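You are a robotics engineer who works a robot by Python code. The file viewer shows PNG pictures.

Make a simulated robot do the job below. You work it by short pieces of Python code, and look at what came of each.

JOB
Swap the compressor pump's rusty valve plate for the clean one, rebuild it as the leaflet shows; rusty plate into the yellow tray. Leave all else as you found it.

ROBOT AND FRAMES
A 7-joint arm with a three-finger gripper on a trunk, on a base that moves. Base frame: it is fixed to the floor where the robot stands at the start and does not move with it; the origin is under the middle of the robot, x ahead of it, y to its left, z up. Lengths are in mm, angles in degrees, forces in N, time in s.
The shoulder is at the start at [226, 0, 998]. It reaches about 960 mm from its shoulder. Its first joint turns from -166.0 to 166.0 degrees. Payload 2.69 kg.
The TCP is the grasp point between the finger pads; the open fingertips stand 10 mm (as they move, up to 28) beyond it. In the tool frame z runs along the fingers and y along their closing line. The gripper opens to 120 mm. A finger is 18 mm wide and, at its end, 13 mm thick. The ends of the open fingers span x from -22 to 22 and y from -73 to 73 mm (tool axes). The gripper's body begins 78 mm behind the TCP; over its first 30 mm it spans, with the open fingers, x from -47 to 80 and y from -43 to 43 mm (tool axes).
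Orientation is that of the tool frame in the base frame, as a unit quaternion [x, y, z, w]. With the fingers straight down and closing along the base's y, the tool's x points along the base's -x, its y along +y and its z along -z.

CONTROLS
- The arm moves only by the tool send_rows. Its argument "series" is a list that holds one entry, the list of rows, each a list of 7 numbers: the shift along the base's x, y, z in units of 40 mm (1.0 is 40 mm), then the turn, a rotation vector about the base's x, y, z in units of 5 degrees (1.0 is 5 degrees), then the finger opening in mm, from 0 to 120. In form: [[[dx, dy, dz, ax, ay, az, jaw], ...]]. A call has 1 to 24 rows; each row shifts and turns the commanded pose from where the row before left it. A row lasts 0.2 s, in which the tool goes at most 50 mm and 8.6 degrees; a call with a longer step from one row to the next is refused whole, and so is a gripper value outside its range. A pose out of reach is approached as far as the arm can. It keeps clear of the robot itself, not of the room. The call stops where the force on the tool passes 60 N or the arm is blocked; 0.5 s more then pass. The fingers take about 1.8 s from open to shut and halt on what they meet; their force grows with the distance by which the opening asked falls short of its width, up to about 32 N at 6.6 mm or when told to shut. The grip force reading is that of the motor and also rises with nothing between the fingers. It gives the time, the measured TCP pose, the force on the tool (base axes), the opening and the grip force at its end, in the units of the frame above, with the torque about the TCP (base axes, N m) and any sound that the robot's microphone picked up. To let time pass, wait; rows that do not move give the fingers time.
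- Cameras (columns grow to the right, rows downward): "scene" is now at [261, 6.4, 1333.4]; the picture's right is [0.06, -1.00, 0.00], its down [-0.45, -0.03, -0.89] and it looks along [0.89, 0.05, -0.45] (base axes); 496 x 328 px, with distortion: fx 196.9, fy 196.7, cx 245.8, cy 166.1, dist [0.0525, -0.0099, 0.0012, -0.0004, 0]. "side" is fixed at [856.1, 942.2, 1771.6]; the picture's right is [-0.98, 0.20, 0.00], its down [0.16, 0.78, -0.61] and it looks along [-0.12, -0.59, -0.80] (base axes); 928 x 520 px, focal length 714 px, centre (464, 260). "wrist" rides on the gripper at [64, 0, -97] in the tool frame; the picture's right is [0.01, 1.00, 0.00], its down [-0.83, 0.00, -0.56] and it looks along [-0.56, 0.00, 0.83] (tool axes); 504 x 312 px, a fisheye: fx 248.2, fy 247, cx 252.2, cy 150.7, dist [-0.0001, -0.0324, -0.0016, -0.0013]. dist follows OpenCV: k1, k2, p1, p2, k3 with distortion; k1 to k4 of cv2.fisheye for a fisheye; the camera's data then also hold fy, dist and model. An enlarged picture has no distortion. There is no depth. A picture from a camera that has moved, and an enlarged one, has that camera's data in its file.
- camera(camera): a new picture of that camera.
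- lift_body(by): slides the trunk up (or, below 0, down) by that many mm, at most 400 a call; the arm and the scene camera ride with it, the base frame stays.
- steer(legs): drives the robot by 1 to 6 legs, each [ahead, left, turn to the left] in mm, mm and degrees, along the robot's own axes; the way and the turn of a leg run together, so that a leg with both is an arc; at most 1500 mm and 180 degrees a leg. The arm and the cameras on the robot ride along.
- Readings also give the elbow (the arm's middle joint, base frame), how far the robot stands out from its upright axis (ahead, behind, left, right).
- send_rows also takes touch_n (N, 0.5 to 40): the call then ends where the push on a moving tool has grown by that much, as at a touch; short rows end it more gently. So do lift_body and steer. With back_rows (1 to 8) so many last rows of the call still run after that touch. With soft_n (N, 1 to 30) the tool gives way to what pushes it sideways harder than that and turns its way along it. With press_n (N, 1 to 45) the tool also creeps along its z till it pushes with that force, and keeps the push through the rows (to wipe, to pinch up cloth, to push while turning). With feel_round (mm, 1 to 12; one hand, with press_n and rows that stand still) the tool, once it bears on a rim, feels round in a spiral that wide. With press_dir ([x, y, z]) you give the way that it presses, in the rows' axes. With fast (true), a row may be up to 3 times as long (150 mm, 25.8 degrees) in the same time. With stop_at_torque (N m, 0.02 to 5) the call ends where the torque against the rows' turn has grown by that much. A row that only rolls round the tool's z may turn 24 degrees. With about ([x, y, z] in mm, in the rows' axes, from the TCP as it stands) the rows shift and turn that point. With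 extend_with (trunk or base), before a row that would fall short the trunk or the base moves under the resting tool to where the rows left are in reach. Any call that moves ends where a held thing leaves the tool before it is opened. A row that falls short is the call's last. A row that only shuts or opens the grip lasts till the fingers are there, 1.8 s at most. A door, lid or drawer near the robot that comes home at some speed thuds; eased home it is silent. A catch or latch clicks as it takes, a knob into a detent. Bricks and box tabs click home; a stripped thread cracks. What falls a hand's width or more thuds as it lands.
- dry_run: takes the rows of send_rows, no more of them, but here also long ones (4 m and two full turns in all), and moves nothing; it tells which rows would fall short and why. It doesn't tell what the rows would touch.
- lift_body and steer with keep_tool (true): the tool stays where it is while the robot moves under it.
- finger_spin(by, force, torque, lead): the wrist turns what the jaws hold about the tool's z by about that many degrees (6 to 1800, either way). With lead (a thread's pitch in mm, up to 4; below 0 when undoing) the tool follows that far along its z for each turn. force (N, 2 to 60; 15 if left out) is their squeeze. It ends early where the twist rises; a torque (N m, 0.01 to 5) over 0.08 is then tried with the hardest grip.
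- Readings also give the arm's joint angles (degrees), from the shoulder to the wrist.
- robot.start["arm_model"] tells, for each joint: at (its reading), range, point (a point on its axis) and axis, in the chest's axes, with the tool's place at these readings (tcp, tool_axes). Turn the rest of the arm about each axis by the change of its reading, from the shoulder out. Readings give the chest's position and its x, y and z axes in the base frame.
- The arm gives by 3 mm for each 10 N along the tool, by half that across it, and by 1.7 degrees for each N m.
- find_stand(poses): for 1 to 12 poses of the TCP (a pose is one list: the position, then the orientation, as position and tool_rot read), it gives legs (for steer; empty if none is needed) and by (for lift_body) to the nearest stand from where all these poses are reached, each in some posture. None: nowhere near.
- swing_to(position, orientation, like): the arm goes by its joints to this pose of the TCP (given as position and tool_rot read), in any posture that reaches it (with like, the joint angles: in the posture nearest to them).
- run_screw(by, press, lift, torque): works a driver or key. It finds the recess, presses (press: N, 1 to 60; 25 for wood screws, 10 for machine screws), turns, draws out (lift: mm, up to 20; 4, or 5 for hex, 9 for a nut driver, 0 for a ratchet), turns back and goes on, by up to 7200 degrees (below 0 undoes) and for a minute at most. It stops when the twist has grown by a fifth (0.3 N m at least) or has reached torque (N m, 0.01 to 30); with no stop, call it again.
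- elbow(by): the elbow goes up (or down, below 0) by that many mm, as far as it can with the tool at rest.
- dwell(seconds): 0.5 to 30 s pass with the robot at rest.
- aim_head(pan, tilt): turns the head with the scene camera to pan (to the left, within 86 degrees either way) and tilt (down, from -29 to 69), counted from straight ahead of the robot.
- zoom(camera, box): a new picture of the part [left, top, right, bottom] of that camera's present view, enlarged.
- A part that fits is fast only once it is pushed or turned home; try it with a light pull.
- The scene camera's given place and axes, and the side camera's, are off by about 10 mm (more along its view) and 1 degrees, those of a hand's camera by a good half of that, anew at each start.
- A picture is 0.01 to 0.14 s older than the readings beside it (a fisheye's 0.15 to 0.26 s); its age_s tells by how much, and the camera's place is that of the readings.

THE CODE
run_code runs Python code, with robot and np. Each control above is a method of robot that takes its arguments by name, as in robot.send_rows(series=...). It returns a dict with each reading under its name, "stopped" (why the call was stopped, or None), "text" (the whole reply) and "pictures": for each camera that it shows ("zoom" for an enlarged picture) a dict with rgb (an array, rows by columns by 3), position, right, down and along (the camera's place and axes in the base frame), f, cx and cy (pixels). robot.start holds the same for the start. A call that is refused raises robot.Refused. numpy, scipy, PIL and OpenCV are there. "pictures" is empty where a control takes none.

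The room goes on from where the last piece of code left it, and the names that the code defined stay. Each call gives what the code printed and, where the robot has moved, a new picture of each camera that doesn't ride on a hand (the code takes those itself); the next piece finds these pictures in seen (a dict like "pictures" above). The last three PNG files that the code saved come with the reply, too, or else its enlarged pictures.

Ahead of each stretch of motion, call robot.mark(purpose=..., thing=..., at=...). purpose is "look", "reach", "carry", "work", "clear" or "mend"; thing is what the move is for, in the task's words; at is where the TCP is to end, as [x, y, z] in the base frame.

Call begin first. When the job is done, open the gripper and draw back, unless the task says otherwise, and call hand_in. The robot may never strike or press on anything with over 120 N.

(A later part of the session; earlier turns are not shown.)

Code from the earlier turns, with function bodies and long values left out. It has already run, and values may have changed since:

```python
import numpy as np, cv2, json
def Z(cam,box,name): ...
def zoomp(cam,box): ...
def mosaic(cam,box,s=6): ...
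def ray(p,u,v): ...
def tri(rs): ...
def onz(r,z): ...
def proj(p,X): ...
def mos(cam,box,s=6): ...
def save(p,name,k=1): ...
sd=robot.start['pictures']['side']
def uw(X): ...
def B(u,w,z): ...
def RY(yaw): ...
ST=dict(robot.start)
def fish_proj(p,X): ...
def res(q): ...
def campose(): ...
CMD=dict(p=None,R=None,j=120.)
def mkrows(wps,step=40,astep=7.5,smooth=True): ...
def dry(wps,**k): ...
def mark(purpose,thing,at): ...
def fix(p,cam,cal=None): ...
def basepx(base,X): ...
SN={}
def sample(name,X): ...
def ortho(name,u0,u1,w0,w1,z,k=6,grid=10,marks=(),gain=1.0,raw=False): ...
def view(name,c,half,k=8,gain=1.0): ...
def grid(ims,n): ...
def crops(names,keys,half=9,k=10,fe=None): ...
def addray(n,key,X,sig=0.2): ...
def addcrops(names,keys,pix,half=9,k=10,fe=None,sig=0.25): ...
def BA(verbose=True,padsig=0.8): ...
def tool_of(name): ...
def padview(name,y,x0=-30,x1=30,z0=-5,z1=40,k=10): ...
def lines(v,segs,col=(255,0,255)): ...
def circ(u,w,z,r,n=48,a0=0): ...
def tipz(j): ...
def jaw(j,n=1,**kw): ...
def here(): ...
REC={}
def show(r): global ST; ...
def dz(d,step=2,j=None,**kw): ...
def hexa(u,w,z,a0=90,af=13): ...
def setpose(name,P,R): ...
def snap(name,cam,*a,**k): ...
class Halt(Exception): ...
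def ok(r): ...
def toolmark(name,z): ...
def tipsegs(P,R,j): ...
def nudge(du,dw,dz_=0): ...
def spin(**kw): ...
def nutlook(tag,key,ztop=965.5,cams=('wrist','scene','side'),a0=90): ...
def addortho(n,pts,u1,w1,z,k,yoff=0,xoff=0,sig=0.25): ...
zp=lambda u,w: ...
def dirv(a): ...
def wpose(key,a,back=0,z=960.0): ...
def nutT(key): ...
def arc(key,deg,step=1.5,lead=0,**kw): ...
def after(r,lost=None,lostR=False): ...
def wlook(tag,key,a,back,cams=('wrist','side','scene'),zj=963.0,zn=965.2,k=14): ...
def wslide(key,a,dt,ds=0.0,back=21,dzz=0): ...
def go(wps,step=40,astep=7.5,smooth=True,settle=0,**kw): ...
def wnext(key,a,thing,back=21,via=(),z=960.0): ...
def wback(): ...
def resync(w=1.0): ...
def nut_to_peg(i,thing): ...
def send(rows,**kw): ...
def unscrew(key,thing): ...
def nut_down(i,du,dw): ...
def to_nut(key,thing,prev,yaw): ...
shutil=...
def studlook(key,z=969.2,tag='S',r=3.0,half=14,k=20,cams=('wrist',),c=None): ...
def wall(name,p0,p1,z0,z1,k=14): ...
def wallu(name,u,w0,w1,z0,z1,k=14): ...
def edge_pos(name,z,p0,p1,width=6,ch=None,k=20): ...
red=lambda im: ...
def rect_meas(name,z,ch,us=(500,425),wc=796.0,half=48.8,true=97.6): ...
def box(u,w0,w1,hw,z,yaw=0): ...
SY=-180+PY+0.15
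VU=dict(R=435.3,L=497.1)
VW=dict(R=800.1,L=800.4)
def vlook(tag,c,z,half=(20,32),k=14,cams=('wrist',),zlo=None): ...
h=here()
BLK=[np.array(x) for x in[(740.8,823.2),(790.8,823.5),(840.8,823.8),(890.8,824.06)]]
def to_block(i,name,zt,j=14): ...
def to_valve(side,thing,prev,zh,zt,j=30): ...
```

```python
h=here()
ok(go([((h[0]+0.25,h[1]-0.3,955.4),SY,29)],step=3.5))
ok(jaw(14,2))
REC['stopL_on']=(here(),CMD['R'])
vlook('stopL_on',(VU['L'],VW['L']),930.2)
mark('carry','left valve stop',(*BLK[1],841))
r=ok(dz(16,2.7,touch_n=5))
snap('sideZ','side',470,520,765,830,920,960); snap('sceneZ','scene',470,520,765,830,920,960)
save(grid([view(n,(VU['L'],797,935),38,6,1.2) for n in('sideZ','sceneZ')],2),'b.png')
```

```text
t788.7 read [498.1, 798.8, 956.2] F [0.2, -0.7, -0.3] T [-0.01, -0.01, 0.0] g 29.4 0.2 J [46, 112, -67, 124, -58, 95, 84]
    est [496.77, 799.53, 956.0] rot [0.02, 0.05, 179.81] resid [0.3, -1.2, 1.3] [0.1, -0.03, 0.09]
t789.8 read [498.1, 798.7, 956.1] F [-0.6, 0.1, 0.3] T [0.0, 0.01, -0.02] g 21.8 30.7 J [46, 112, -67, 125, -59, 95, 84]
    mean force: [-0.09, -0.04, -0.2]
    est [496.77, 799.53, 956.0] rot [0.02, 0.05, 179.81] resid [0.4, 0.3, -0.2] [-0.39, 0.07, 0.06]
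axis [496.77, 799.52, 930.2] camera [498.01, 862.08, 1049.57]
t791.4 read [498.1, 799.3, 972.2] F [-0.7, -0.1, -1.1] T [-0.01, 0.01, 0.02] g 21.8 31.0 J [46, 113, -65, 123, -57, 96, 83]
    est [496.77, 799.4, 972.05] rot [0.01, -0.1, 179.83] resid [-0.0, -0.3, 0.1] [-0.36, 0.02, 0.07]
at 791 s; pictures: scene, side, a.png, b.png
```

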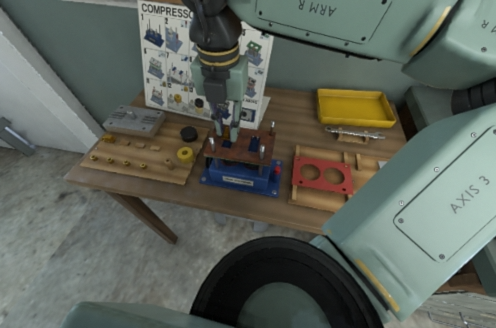

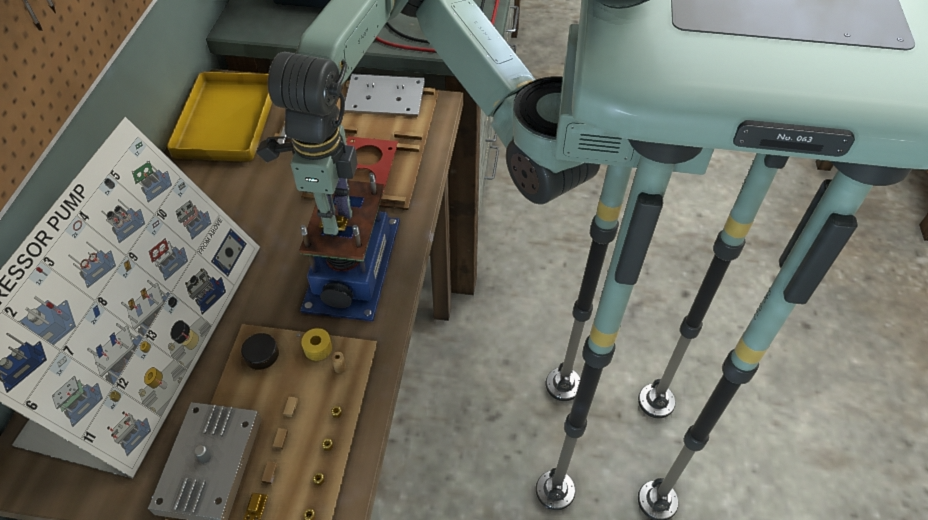

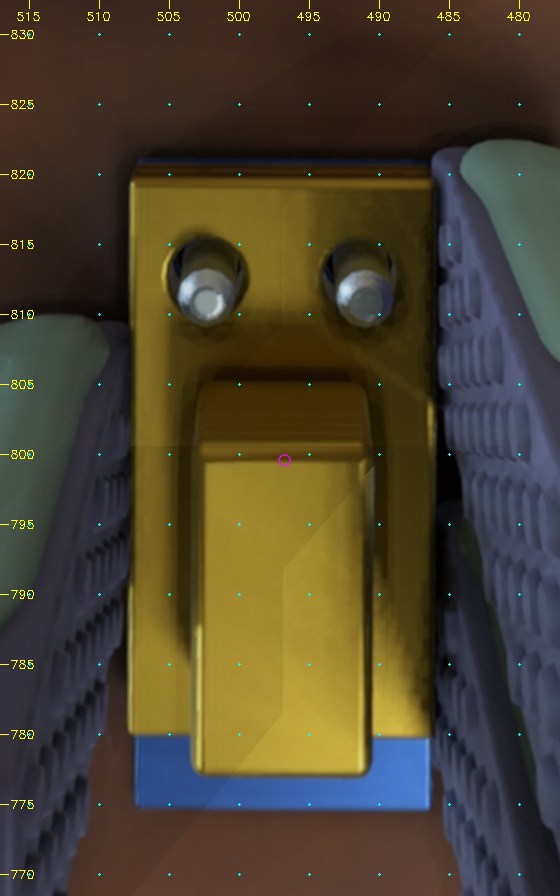

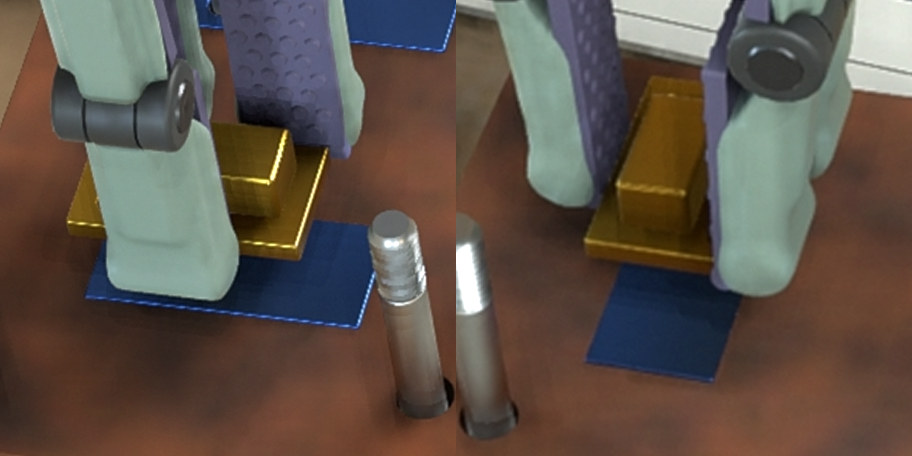

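```python
r=to_block(1,'stopL',842); shutil.copy('a.png','b.png')
if r['stopped'] and abs(here()[2]-841.5)<2.5:
    VW=dict(R=798.2,L=798.5)
    to_valve('R','right reed','left valve stop',962,953)
    vlook('Z',(VU['R'],VW['R']),926.2,cams=('wrist',))
```

```text
t795.6 read [791.3, 824.1, 847.0] F [-0.6, 0.1, -0.8] T [0.0, 0.0, -0.04] g 21.8 31.1 J [-6, 100, -86, 91, -80, 93, 6]
    est [790.93, 823.74, 848.01] rot [0.17, -0.09, -90.03] resid [0.2, 0.4, -1.4] [0.32, 0.1, -0.05]
t797.2 read [791.4, 824.9, 843.2] F [-0.9, 0.4, 0.5] T [0.01, -0.0, -0.03] g 21.8 31.1 J [-6, 100, -87, 91, -80, 93, 7]
    stopped in row 6: the force on the tool changed by as much as was asked; the commanded pose now lies on the row's line, as far along as the tool got
    est [791.08, 824.08, 842.78] rot [0.21, -0.12, -90.04] resid [0.3, 0.7, 7.8] [0.13, 0.02, -0.04]
axis [791.1, 823.98, 816.5] camera [853.47, 823.03, 936.46]
t797.8 read [791.4, 825.2, 843.3] F [-0.2, 0.1, 0.5] T [-0.03, -0.02, 0.03] g 30.4 0.1 J [-6, 100, -87, 91, -80, 93, 6]
    mean force: [0.37, 0.28, -0.14]
    est [791.08, 824.08, 842.78] rot [0.21, -0.12, -90.04] resid [0.2, 0.8, 0.5] [0.07, 0.05, -0.05]
t802.1 read [437.1, 796.3, 962.3] F [-0.9, 0.0, 0.9] T [-0.02, -0.02, 0.01] g 30.4 0.1 J [57, 110, -63, 127, -58, 98, 77]
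    mean force: [-0.32, -0.35, -0.2]
    est [436.0, 797.05, 962.05] rot [0.16, 0.05, 179.66] resid [1.0, -0.8, 0.1] [0.07, -0.19, -0.22]
axis [435.94, 797.03, 926.2] camera [437.24, 859.6, 1055.62]
at 802 s; pictures: scene, side, b.png, a.png
```

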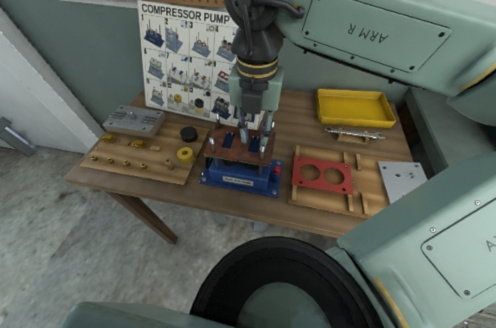

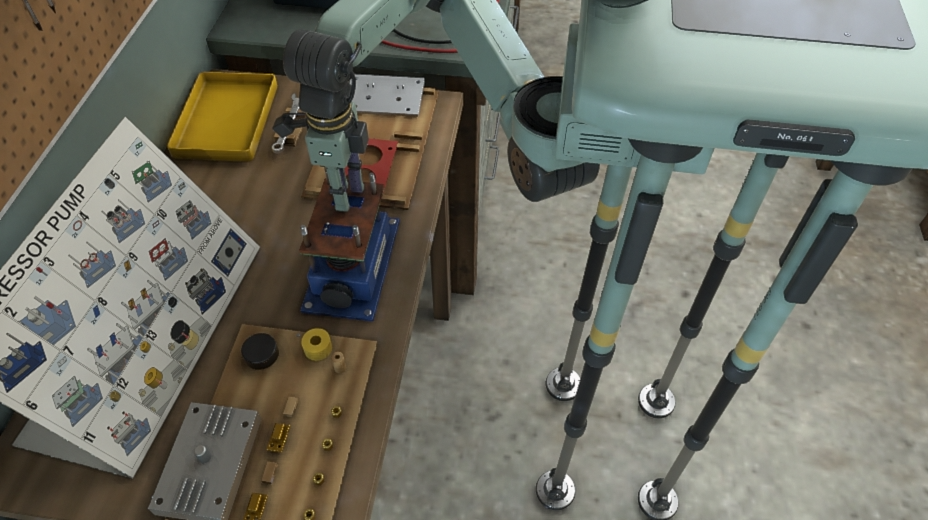

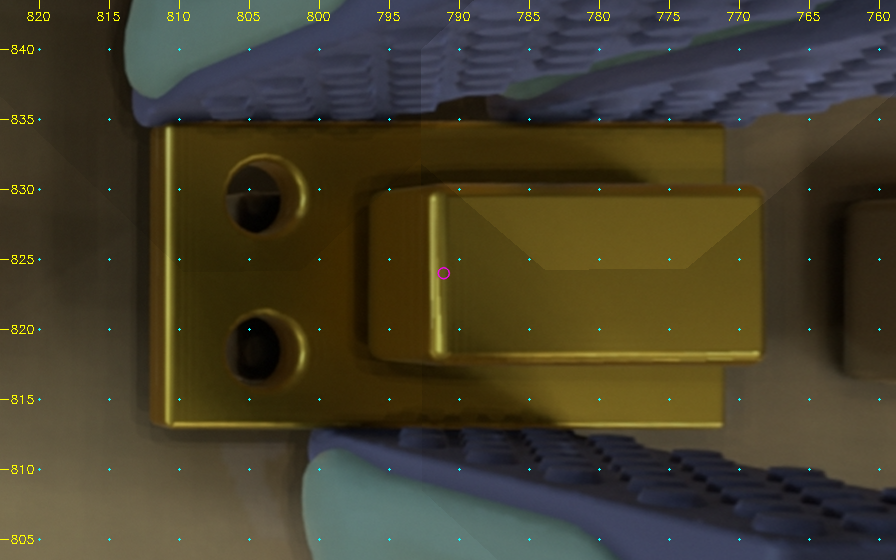

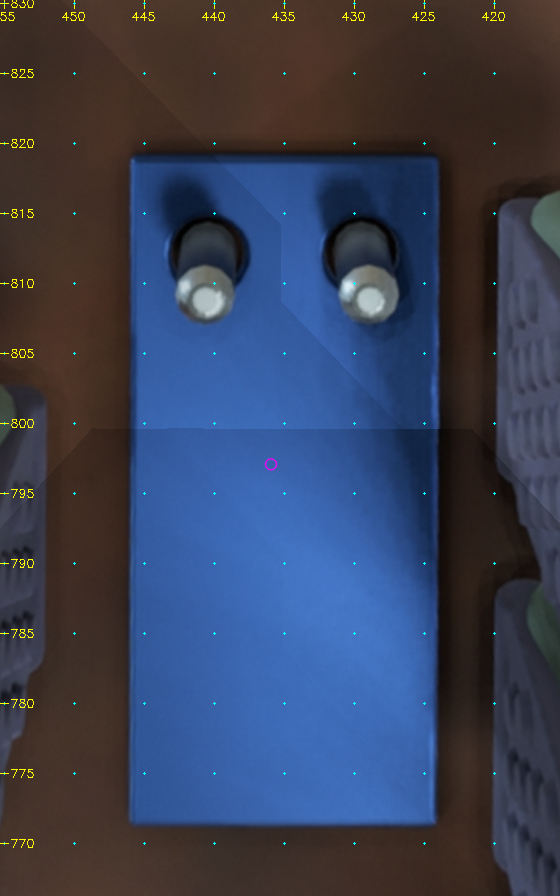

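```python
def reed_grip(side,du,dw):
    h=here()
    ok(go([((h[0]+du,h[1]+dw,957),SY,27)],step=3,smooth=False))
    r=dz(-7,1.2,touch_n=2)
    send([[0,0,-0.6/40,0,0,0,27]]); ok(jaw(14,2))
    REC['reed'+side+'_on']=(here(),CMD['R'])
    vlook('reed'+side+'_on',(VU[side],VW[side]),926.2); shutil.copy('a.png','b.png')
    mark('carry',{'R':'right','L':'left'}[side]+' reed',(*BLK[{'R':2,'L':0}[side]],841))
    r=dz(16,2.7,touch_n=5)
    u=VU[side]; snap('sideZ','side',u-25,u+25,765,830,920,960); snap('sceneZ','scene',u-25,u+25,765,830,920,960)
    save(grid([view(n,(u,797,935),38,7,1.2) for n in('sideZ','sceneZ')],2),'a.png')
reed_grip('R',-0.8,-1.0)
```

```text
t802.9 read [435.0, 796.2, 957.0] F [0.0, 0.1, 0.3] T [0.02, -0.01, 0.03] g 27.1 0.1 J [57, 109, -63, 128, -58, 98, 77]
    est [434.95, 796.05, 956.78] rot [0.14, 0.06, 179.71] resid [-0.6, 0.0, -0.5] [0.11, -0.25, -0.21]
t804.1 read [435.1, 796.4, 954.6] F [-0.6, 0.4, 0.8] T [-0.03, 0.04, 0.0] g 27.1 0.1 J [57, 109, -64, 128, -58, 98, 77]
    stopped in row 4: the force on the tool changed by as much as was asked; the commanded pose now lies on the row's line, as far along as the tool got
    est [434.57, 796.29, 954.95] rot [0.19, 0.08, 179.67] resid [-1.0, 0.7, 5.2] [0.05, -0.14, -0.14]
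t804.6 read [434.5, 794.8, 955.6] F [0.7, 0.3, -1.2] T [-0.02, 0.01, -0.01] g 27.1 0.0 J [57, 109, -63, 128, -58, 98, 78]
    est [434.38, 795.73, 955.12] rot [0.23, 0.12, 179.65] resid [-0.6, -1.8, 1.5] [0.09, -0.1, -0.12]
t805.6 read [434.6, 794.8, 955.6] F [-0.2, -0.6, 0.5] T [0.02, 0.03, 0.01] g 14.3 0.1 J [57, 109, -63, 128, -58, 98, 77]
    mean force: [0.35, 0.09, 0.91]
    est [434.38, 795.73, 955.12] rot [0.23, 0.12, 179.65] resid [-0.1, -0.6, -0.0] [0.06, -0.06, 0.24]
axis [434.31, 795.69, 926.2] camera [435.66, 858.34, 1048.65]
t807.3 read [435.2, 798.2, 970.1] F [-0.1, -0.3, -0.4] T [-0.01, 0.03, 0.02] g 14.3 0.0 J [57, 110, -62, 126, -57, 99, 77]
    est [434.49, 796.12, 970.78] rot [0.24, 0.12, 179.69] resid [0.3, 1.2, -0.8] [0.01, -0.04, 0.27]
at 807 s; pictures: scene, side, b.png, a.png
```

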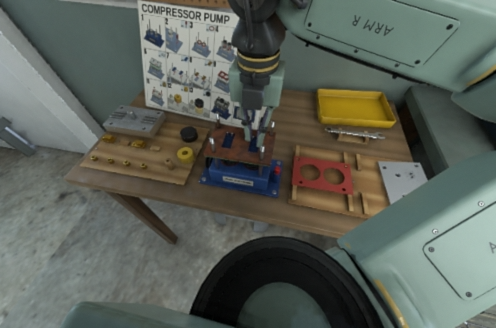

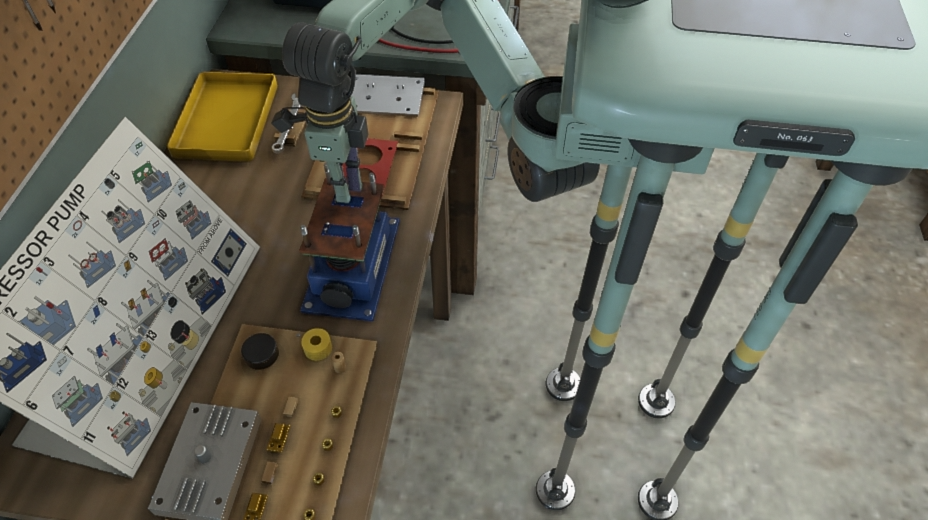

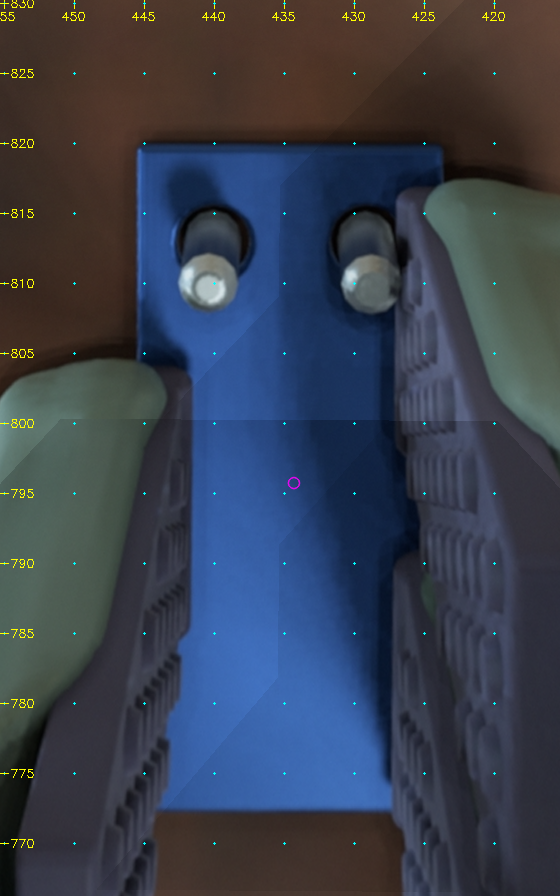

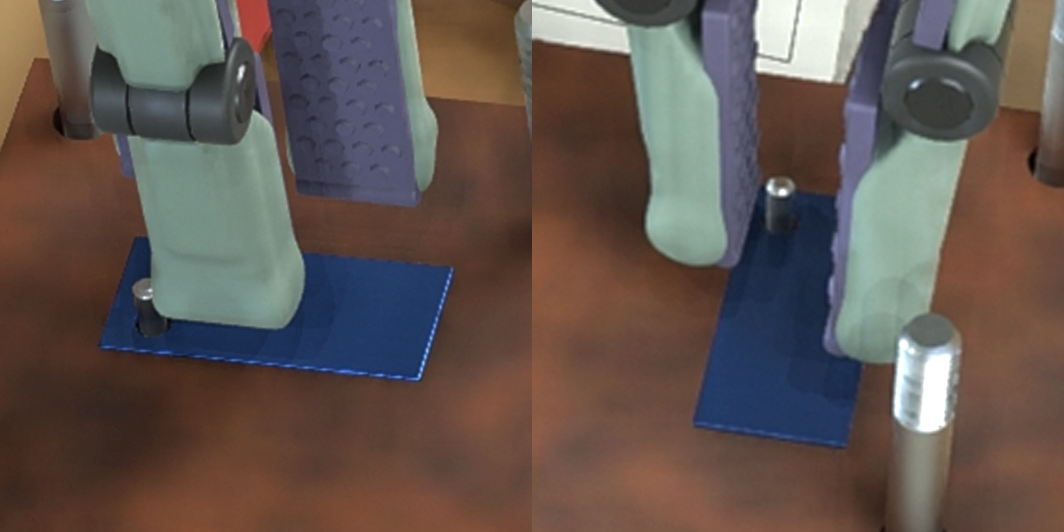

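```python
def reed_pinch(side):
    r=send([[0,0,0,0,0,0,27]]*7,press_n=5)
    print('pressing',r['wrist_force'],r.get('mean force'))
    if r['wrist_force'][2]<2.5: return False
    r=jaw(15,2)
    REC['reed'+side+'_on']=(here(),CMD['R'])
    vlook('reed'+side+'_on',(VU[side],VW[side]),926.2); shutil.copy('a.png','b.png')
    return 20<r['grip_width']<24 and r['grip_force']>15
def reed_lift(side):
    mark('carry',{'R':'right','L':'left'}[side]+' reed',(*BLK[{'R':2,'L':0}[side]],841))
    r=dz(17,2.5,touch_n=9)
    u=VU[side]; snap('sideZ','side',u-25,u+25,765,830,920,960); snap('sceneZ','scene',u-25,u+25,765,830,920,960)
    save(grid([view(n,(u,797,935),38,7,1.2) for n in('sideZ','sceneZ')],2),'a.png')
mark('mend','right reed',(434.7,796.3,953.5))
ok(go([((434.7,796.3,964),SY,27),((434.7,796.3,956),SY,27)],step=4))
if reed_pinch('R'): reed_lift('R')
```

```text
t809.1 read [435.8, 796.8, 955.7] F [-0.3, -0.1, 1.2] T [-0.0, -0.04, 0.0] g 26.9 0.0 J [57, 109, -63, 128, -58, 98, 77]
    est [434.74, 796.35, 956.19] rot [0.04, 0.03, 179.8] resid [0.1, 0.1, 0.5] [0.14, -0.17, 0.13]
t810.7 read [435.3, 796.6, 954.8] F [-0.4, -0.4, 5.9] T [0.01, -0.03, -0.01] g 26.9 0.1 J [57, 109, -64, 128, -58, 97, 77]
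    mean force: [0.01, -0.53, 4.81]
    est [434.75, 796.32, 953.8] rot [0.05, 0.03, 179.81] resid [0.1, -0.2, -2.4] [-0.04, -0.02, 0.07]
pressing [-0.5, -0.2, 5.9] [0.01, -0.53, 4.81]
t811.7 read [435.3, 796.4, 955.1] F [-0.4, -0.7, 6.8] T [0.03, -0.02, -0.01] g 15.2 0.3 J [57, 109, -63, 128, -58, 97, 77]
    mean force: [-0.19, -0.54, 5.93]
    est [434.75, 796.32, 953.8] rot [0.05, 0.03, 179.81] (loaded)
axis [434.74, 796.32, 926.2] camera [436.02, 858.84, 1047.39]
at 812 s; pictures: scene, side, a.png, b.png
```

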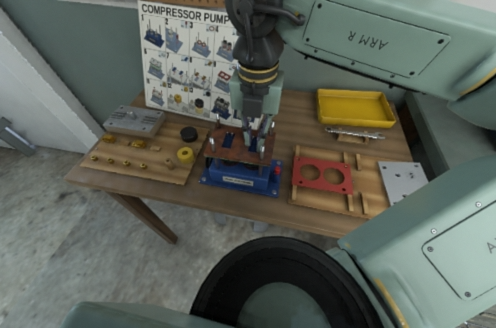

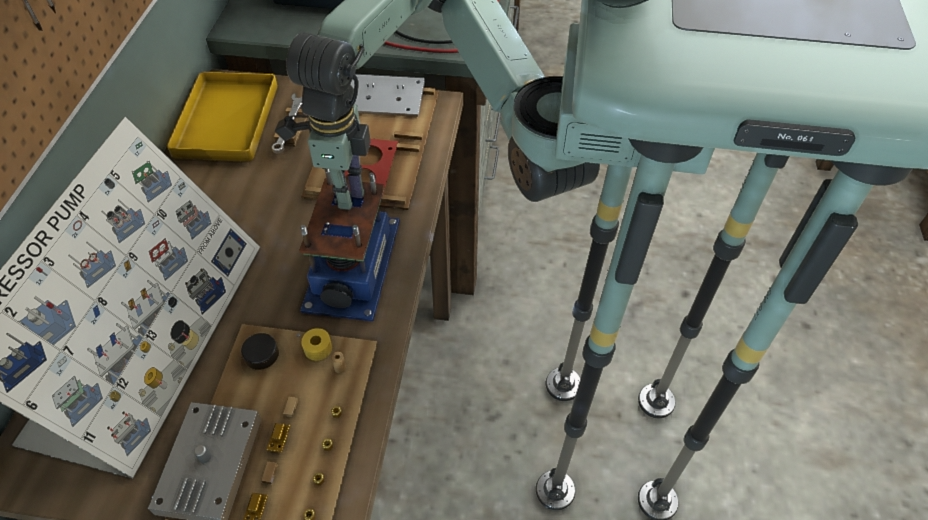

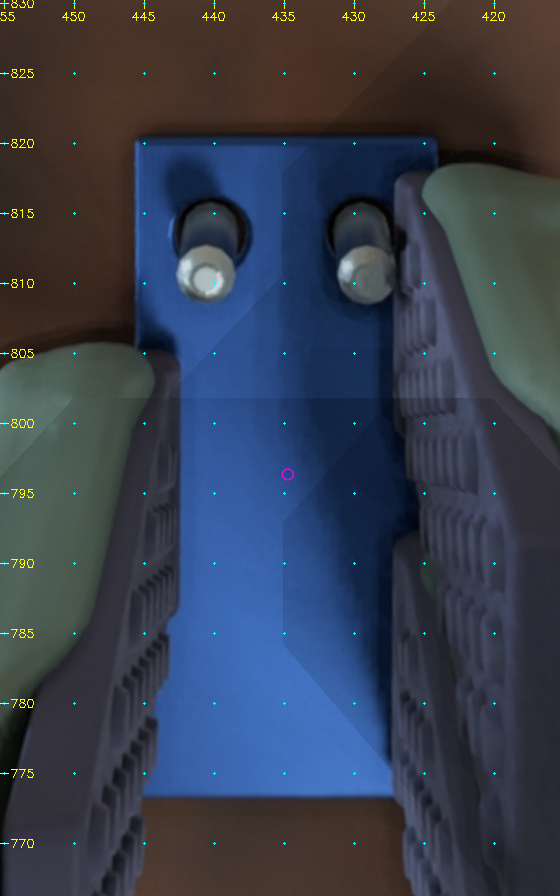

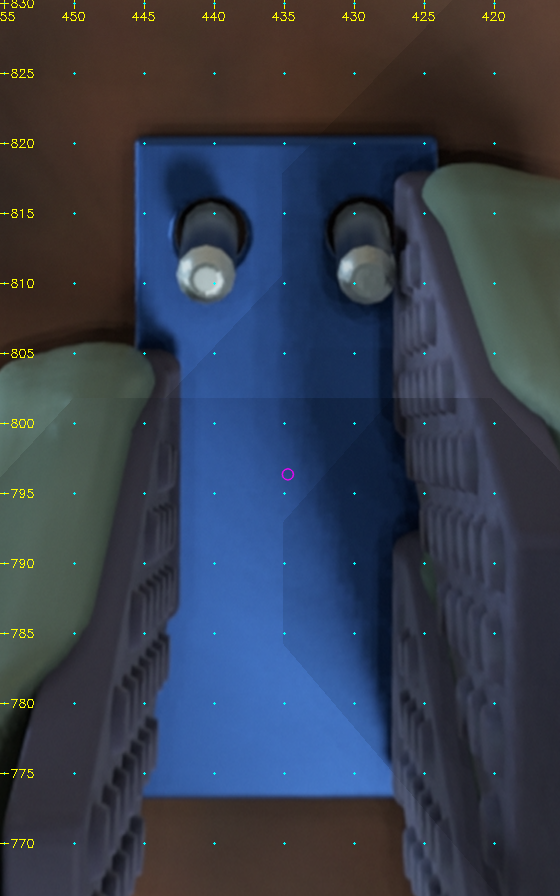

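```python
u=434.7
snap('sideZ','side',u-40,u+40,750,850,920,1000); snap('sceneZ','scene',u-40,u+40,750,850,920,1000)
snap('wZ','wrist',u-45,u+45,750,850,920,985)
save(grid([view(n,(u,797,950),55,8,1.3) for n in('sideZ','sceneZ')],2),'a.png')
save(grid([view('sceneZ',(u,780,928),(26,14),30,1.4),view('wZ',(u,810,928),(26,14),30,1.6)],1),'b.png')
print(ST['text'])
```

```text
time_s: 811.7
position: [894.2, 155.4, 955.1]
tool_rot: [0.986, -0.164, 0.001, 0.001]
wrist_force: [-0.8, -0.1, 6.8]
mean force: [-0.19, -0.54, 5.93]
torque: [-0.01, 0.03, -0.01]
grip_width: 15.2
grip_force: 0.3
joint angles: [57.1, 109.2, -63.4, 128.1, -58.5, 97.4, 77.1]
elbow: [679.7, -131.2, 1126.3]
joints allow a turn about the tool's z of: [100.0, -250.0]
trunk travel left (down, up): [-569.0, 44.0]
robot x, y, heading: [360.0, 262.3, -19.3]
stands out: [626.0, 306.0, 306.0, 327.0]
chest position: [478.9, 221.8, 992.3]
chest axes: [[0.943, -0.3329, 0.0004], [0.3329, 0.943, 0.0001], [-0.0004, 0.0, 1.0]]
head pan, tilt: [13.9, 55.1]
at 812 s; pictures: a.png, b.png
```

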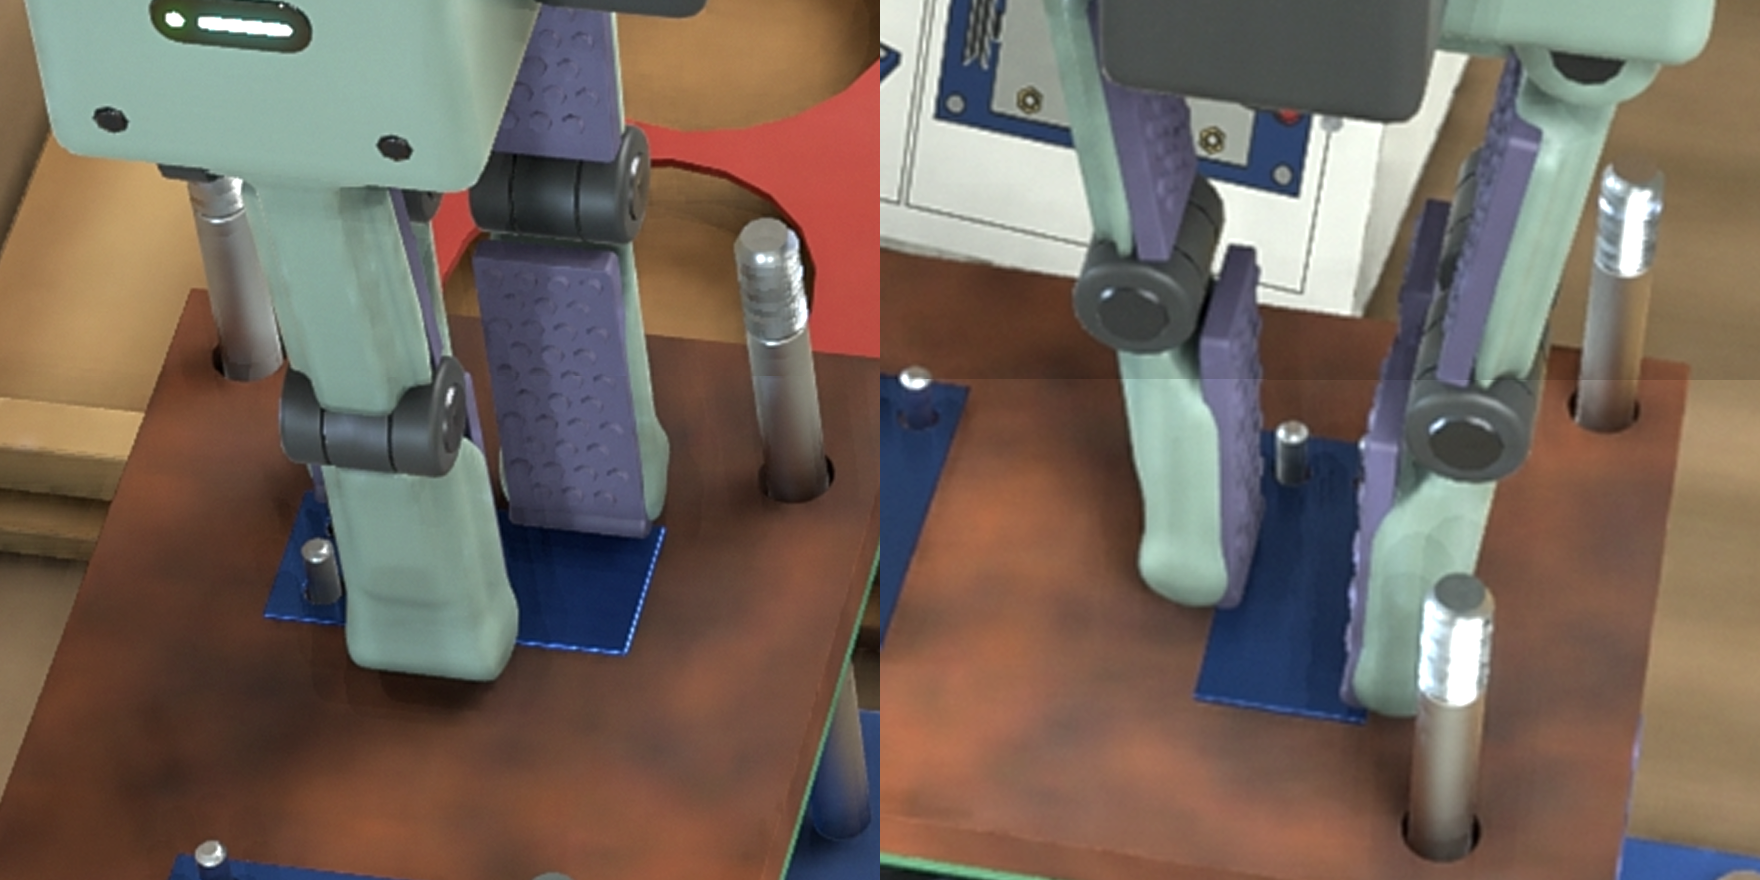

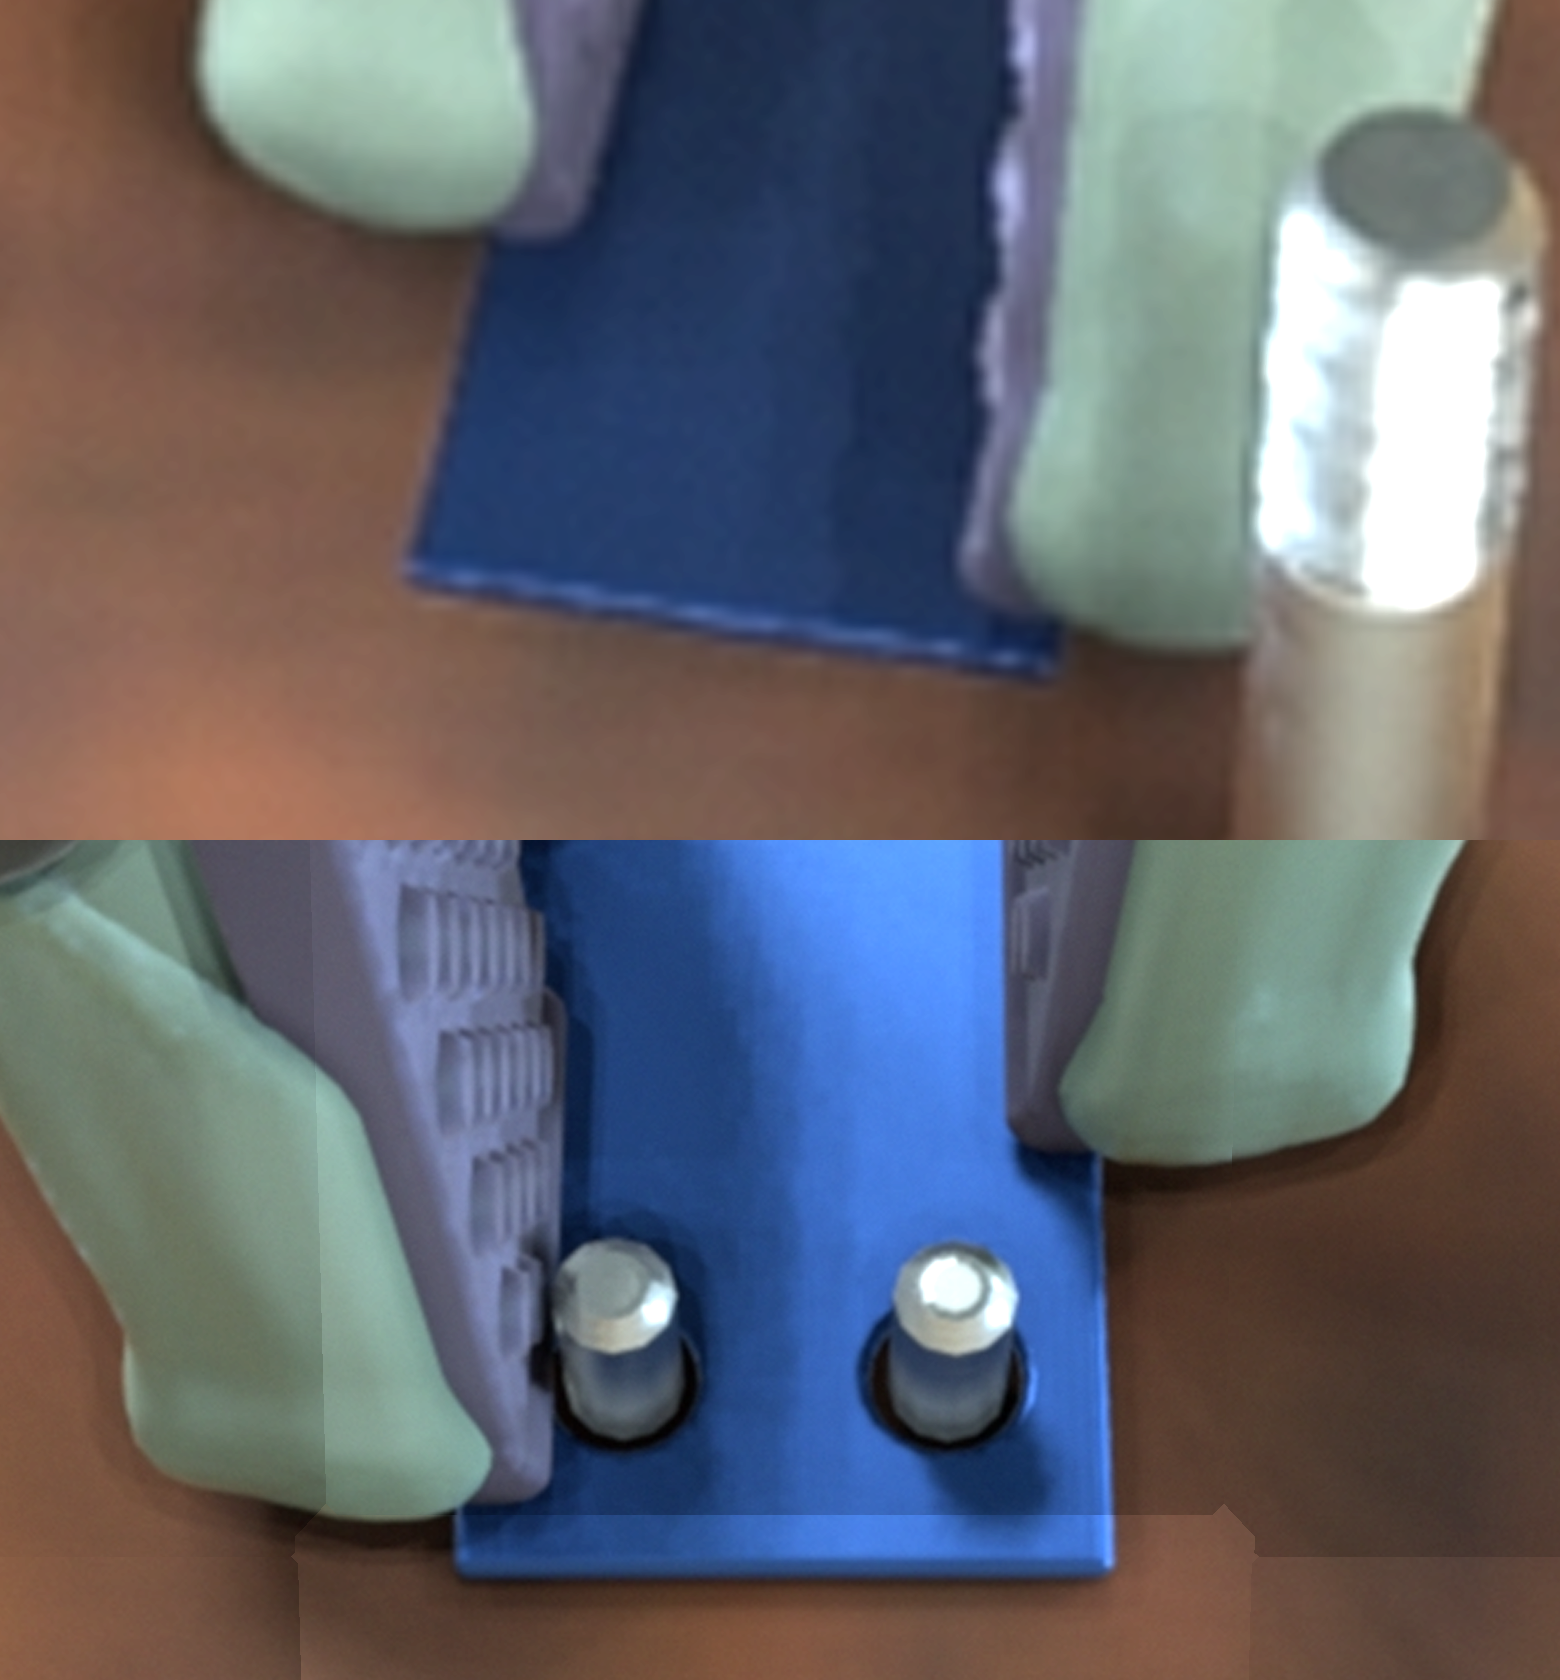

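```python
mark('mend','right reed',(434.7,796.3,954))
r=jaw(25.5,3)
r=jaw(20.6,3)
vlook('Z',(VU['R'],VW['R']),926.2)
```

```text
t813.1 read [435.4, 796.4, 955.3] F [0.5, -0.3, 0.0] T [-0.02, -0.0, 0.02] g 25.3 0.0 J [57, 109, -63, 128, -58, 98, 77]
    mean force: [-0.09, 0.16, 0.2]
    est [434.75, 796.32, 953.8] rot [0.05, 0.03, 179.81] resid [0.1, -0.4, 1.9] [-0.04, -0.02, 0.06]
t814.1 read [435.9, 796.9, 956.5] F [0.1, 0.3, 0.2] T [0.03, -0.01, 0.03] g 20.1 0.0 J [57, 109, -63, 128, -58, 98, 77]
    mean force: [-0.12, 0.02, -0.08]
    est [434.83, 796.3, 955.73] rot [0.07, 0.02, 179.82] resid [0.4, -0.1, 2.7] [-0.05, -0.1, 0.05]
axis [434.81, 796.3, 926.2] camera [436.13, 858.8, 1049.33]
at 814 s; pictures: scene, side, a.png
```

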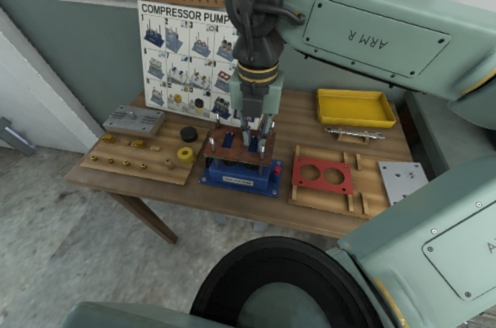

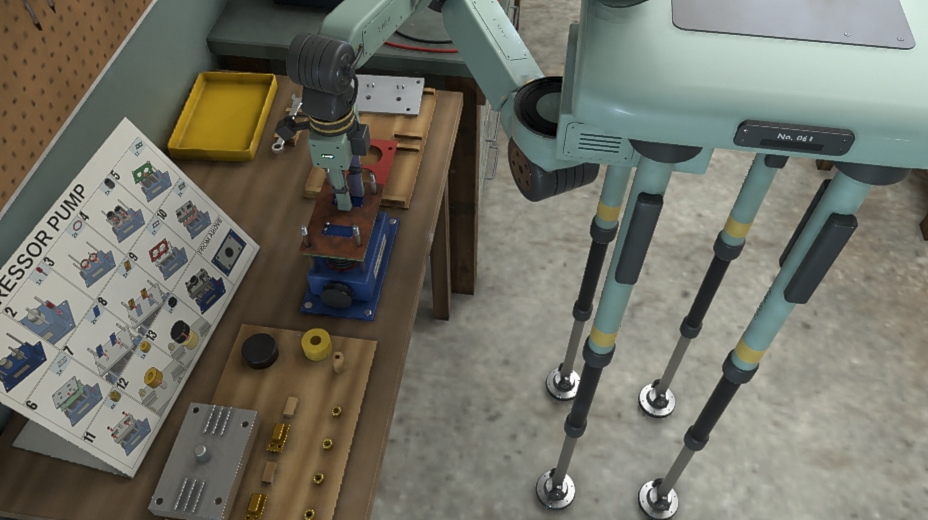

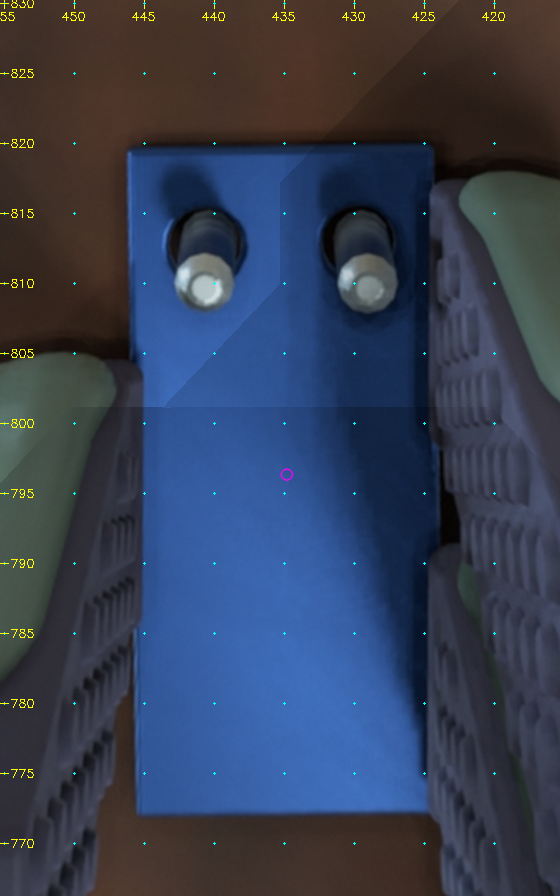

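```python
snap('sideZ2','side',400,470,750,850,920,960)
save(grid([ortho('sideZ',415,450,768,800,926.2,24,5,gain=1.4),ortho('sideZ2',415,450,768,800,926.2,24,5,gain=1.4)],2),'a.png')
c=uw(fix(sd,'side')['position']); print(c,(c[:2]-[427,785])/(c[2]-926))
```

```text
[1164.9  509.  1769.9] [ 0.9 -0.3]
at 814 s; pictures: a.png
```

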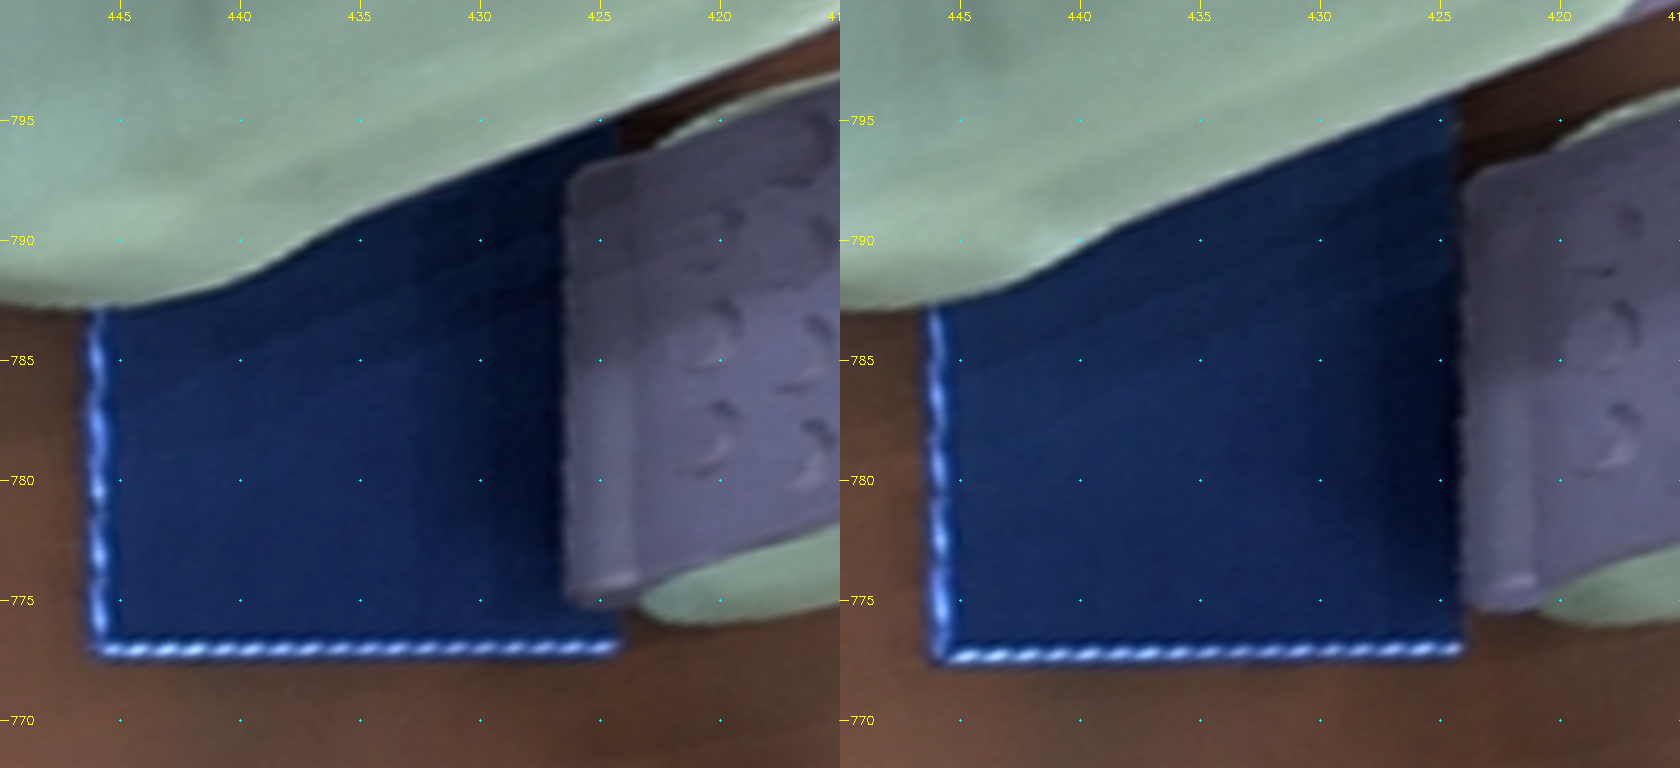

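```python
r=jaw(26)
r=send([[0,0,0,0,0,0,26]]*6+[[0,0,0,0,0,0,20.3]]*3,press_n=6)
vlook('Z',(VU['R'],VW['R']),926.2)
```

```text
t814.7 read [436.2, 795.0, 954.5] F [-0.1, 0.3, 1.0] T [0.01, 0.02, -0.04] g 26.1 0.0 J [57, 109, -63, 128, -58, 97, 77]
    mean force: [-0.32, 0.16, 0.93]
    est [434.95, 796.12, 955.49] rot [0.08, 0.01, 179.82] resid [0.6, -1.0, -0.6] [-0.05, -0.06, 0.03]
t817.2 read [436.4, 795.2, 954.9] F [2.3, -1.4, 5.7] T [0.03, -0.0, -0.01] g 19.6 0.1 J [57, 109, -63, 128, -58, 97, 77]
    mean force: [-0.36, 0.45, 5.91]
    est [434.98, 796.08, 953.74] rot [0.09, -0.0, 179.82] resid [0.7, -0.6, -1.8] [-0.05, -0.06, 0.03]
axis [434.96, 796.08, 926.2] camera [436.31, 858.57, 1047.35]
at 817 s; pictures: scene, side, a.png
```

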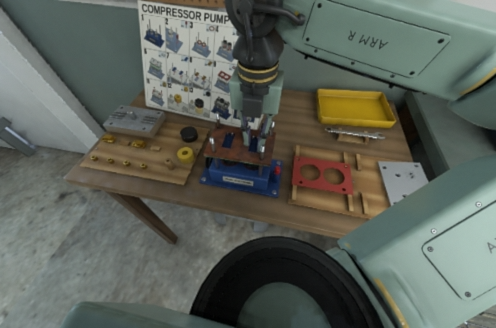

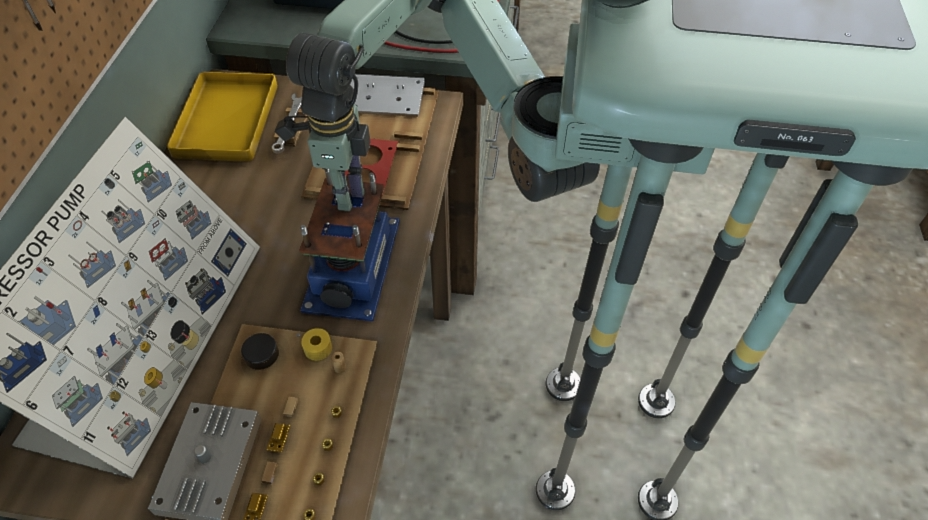

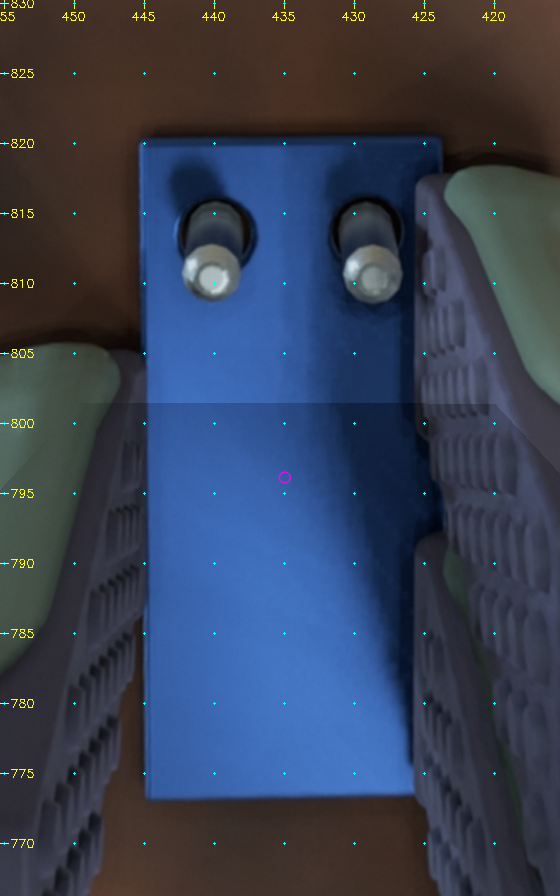

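```python
blue=lambda im:(im[:,2]-im[:,0])
def reedD(name,u=434.9,L=47.8,wc=796.3):
    cam=uw(fix(SN[name]['base'],'wrist')['position'])
    a=edge_pos(name,926.2,(u,wc+20),(u,wc+28),8,ch=lambda im:-blue(im))[1]; b=edge_pos(name,926.2,(u,wc-20),(u,wc-28),8,ch=lambda im:-blue(im))[1]
    return (cam[2]-926.2)*L/(a-b),a,b
for n in('reedR_onwrist','wZ','Zwrist'): print(n,np.round(reedD(n),2).tolist())
snap('sideZ3','side',400,470,750,850,920,960); snap('sceneZ3','scene',400,470,750,850,920,960)
save(grid([ortho('sideZ3',415,450,768,800,926.2,24,5,gain=1.4),view('sceneZ3',(435,780,928),(22,16),24,1.4)],2),'a.png')
```

```text
reedR_onwrist [122.68, 820.48, 773.26]
wZ [122.79, 820.48, 773.31]
Zwrist [122.63, 820.44, 773.22]
at 817 s; pictures: none, as the robot has not moved
```

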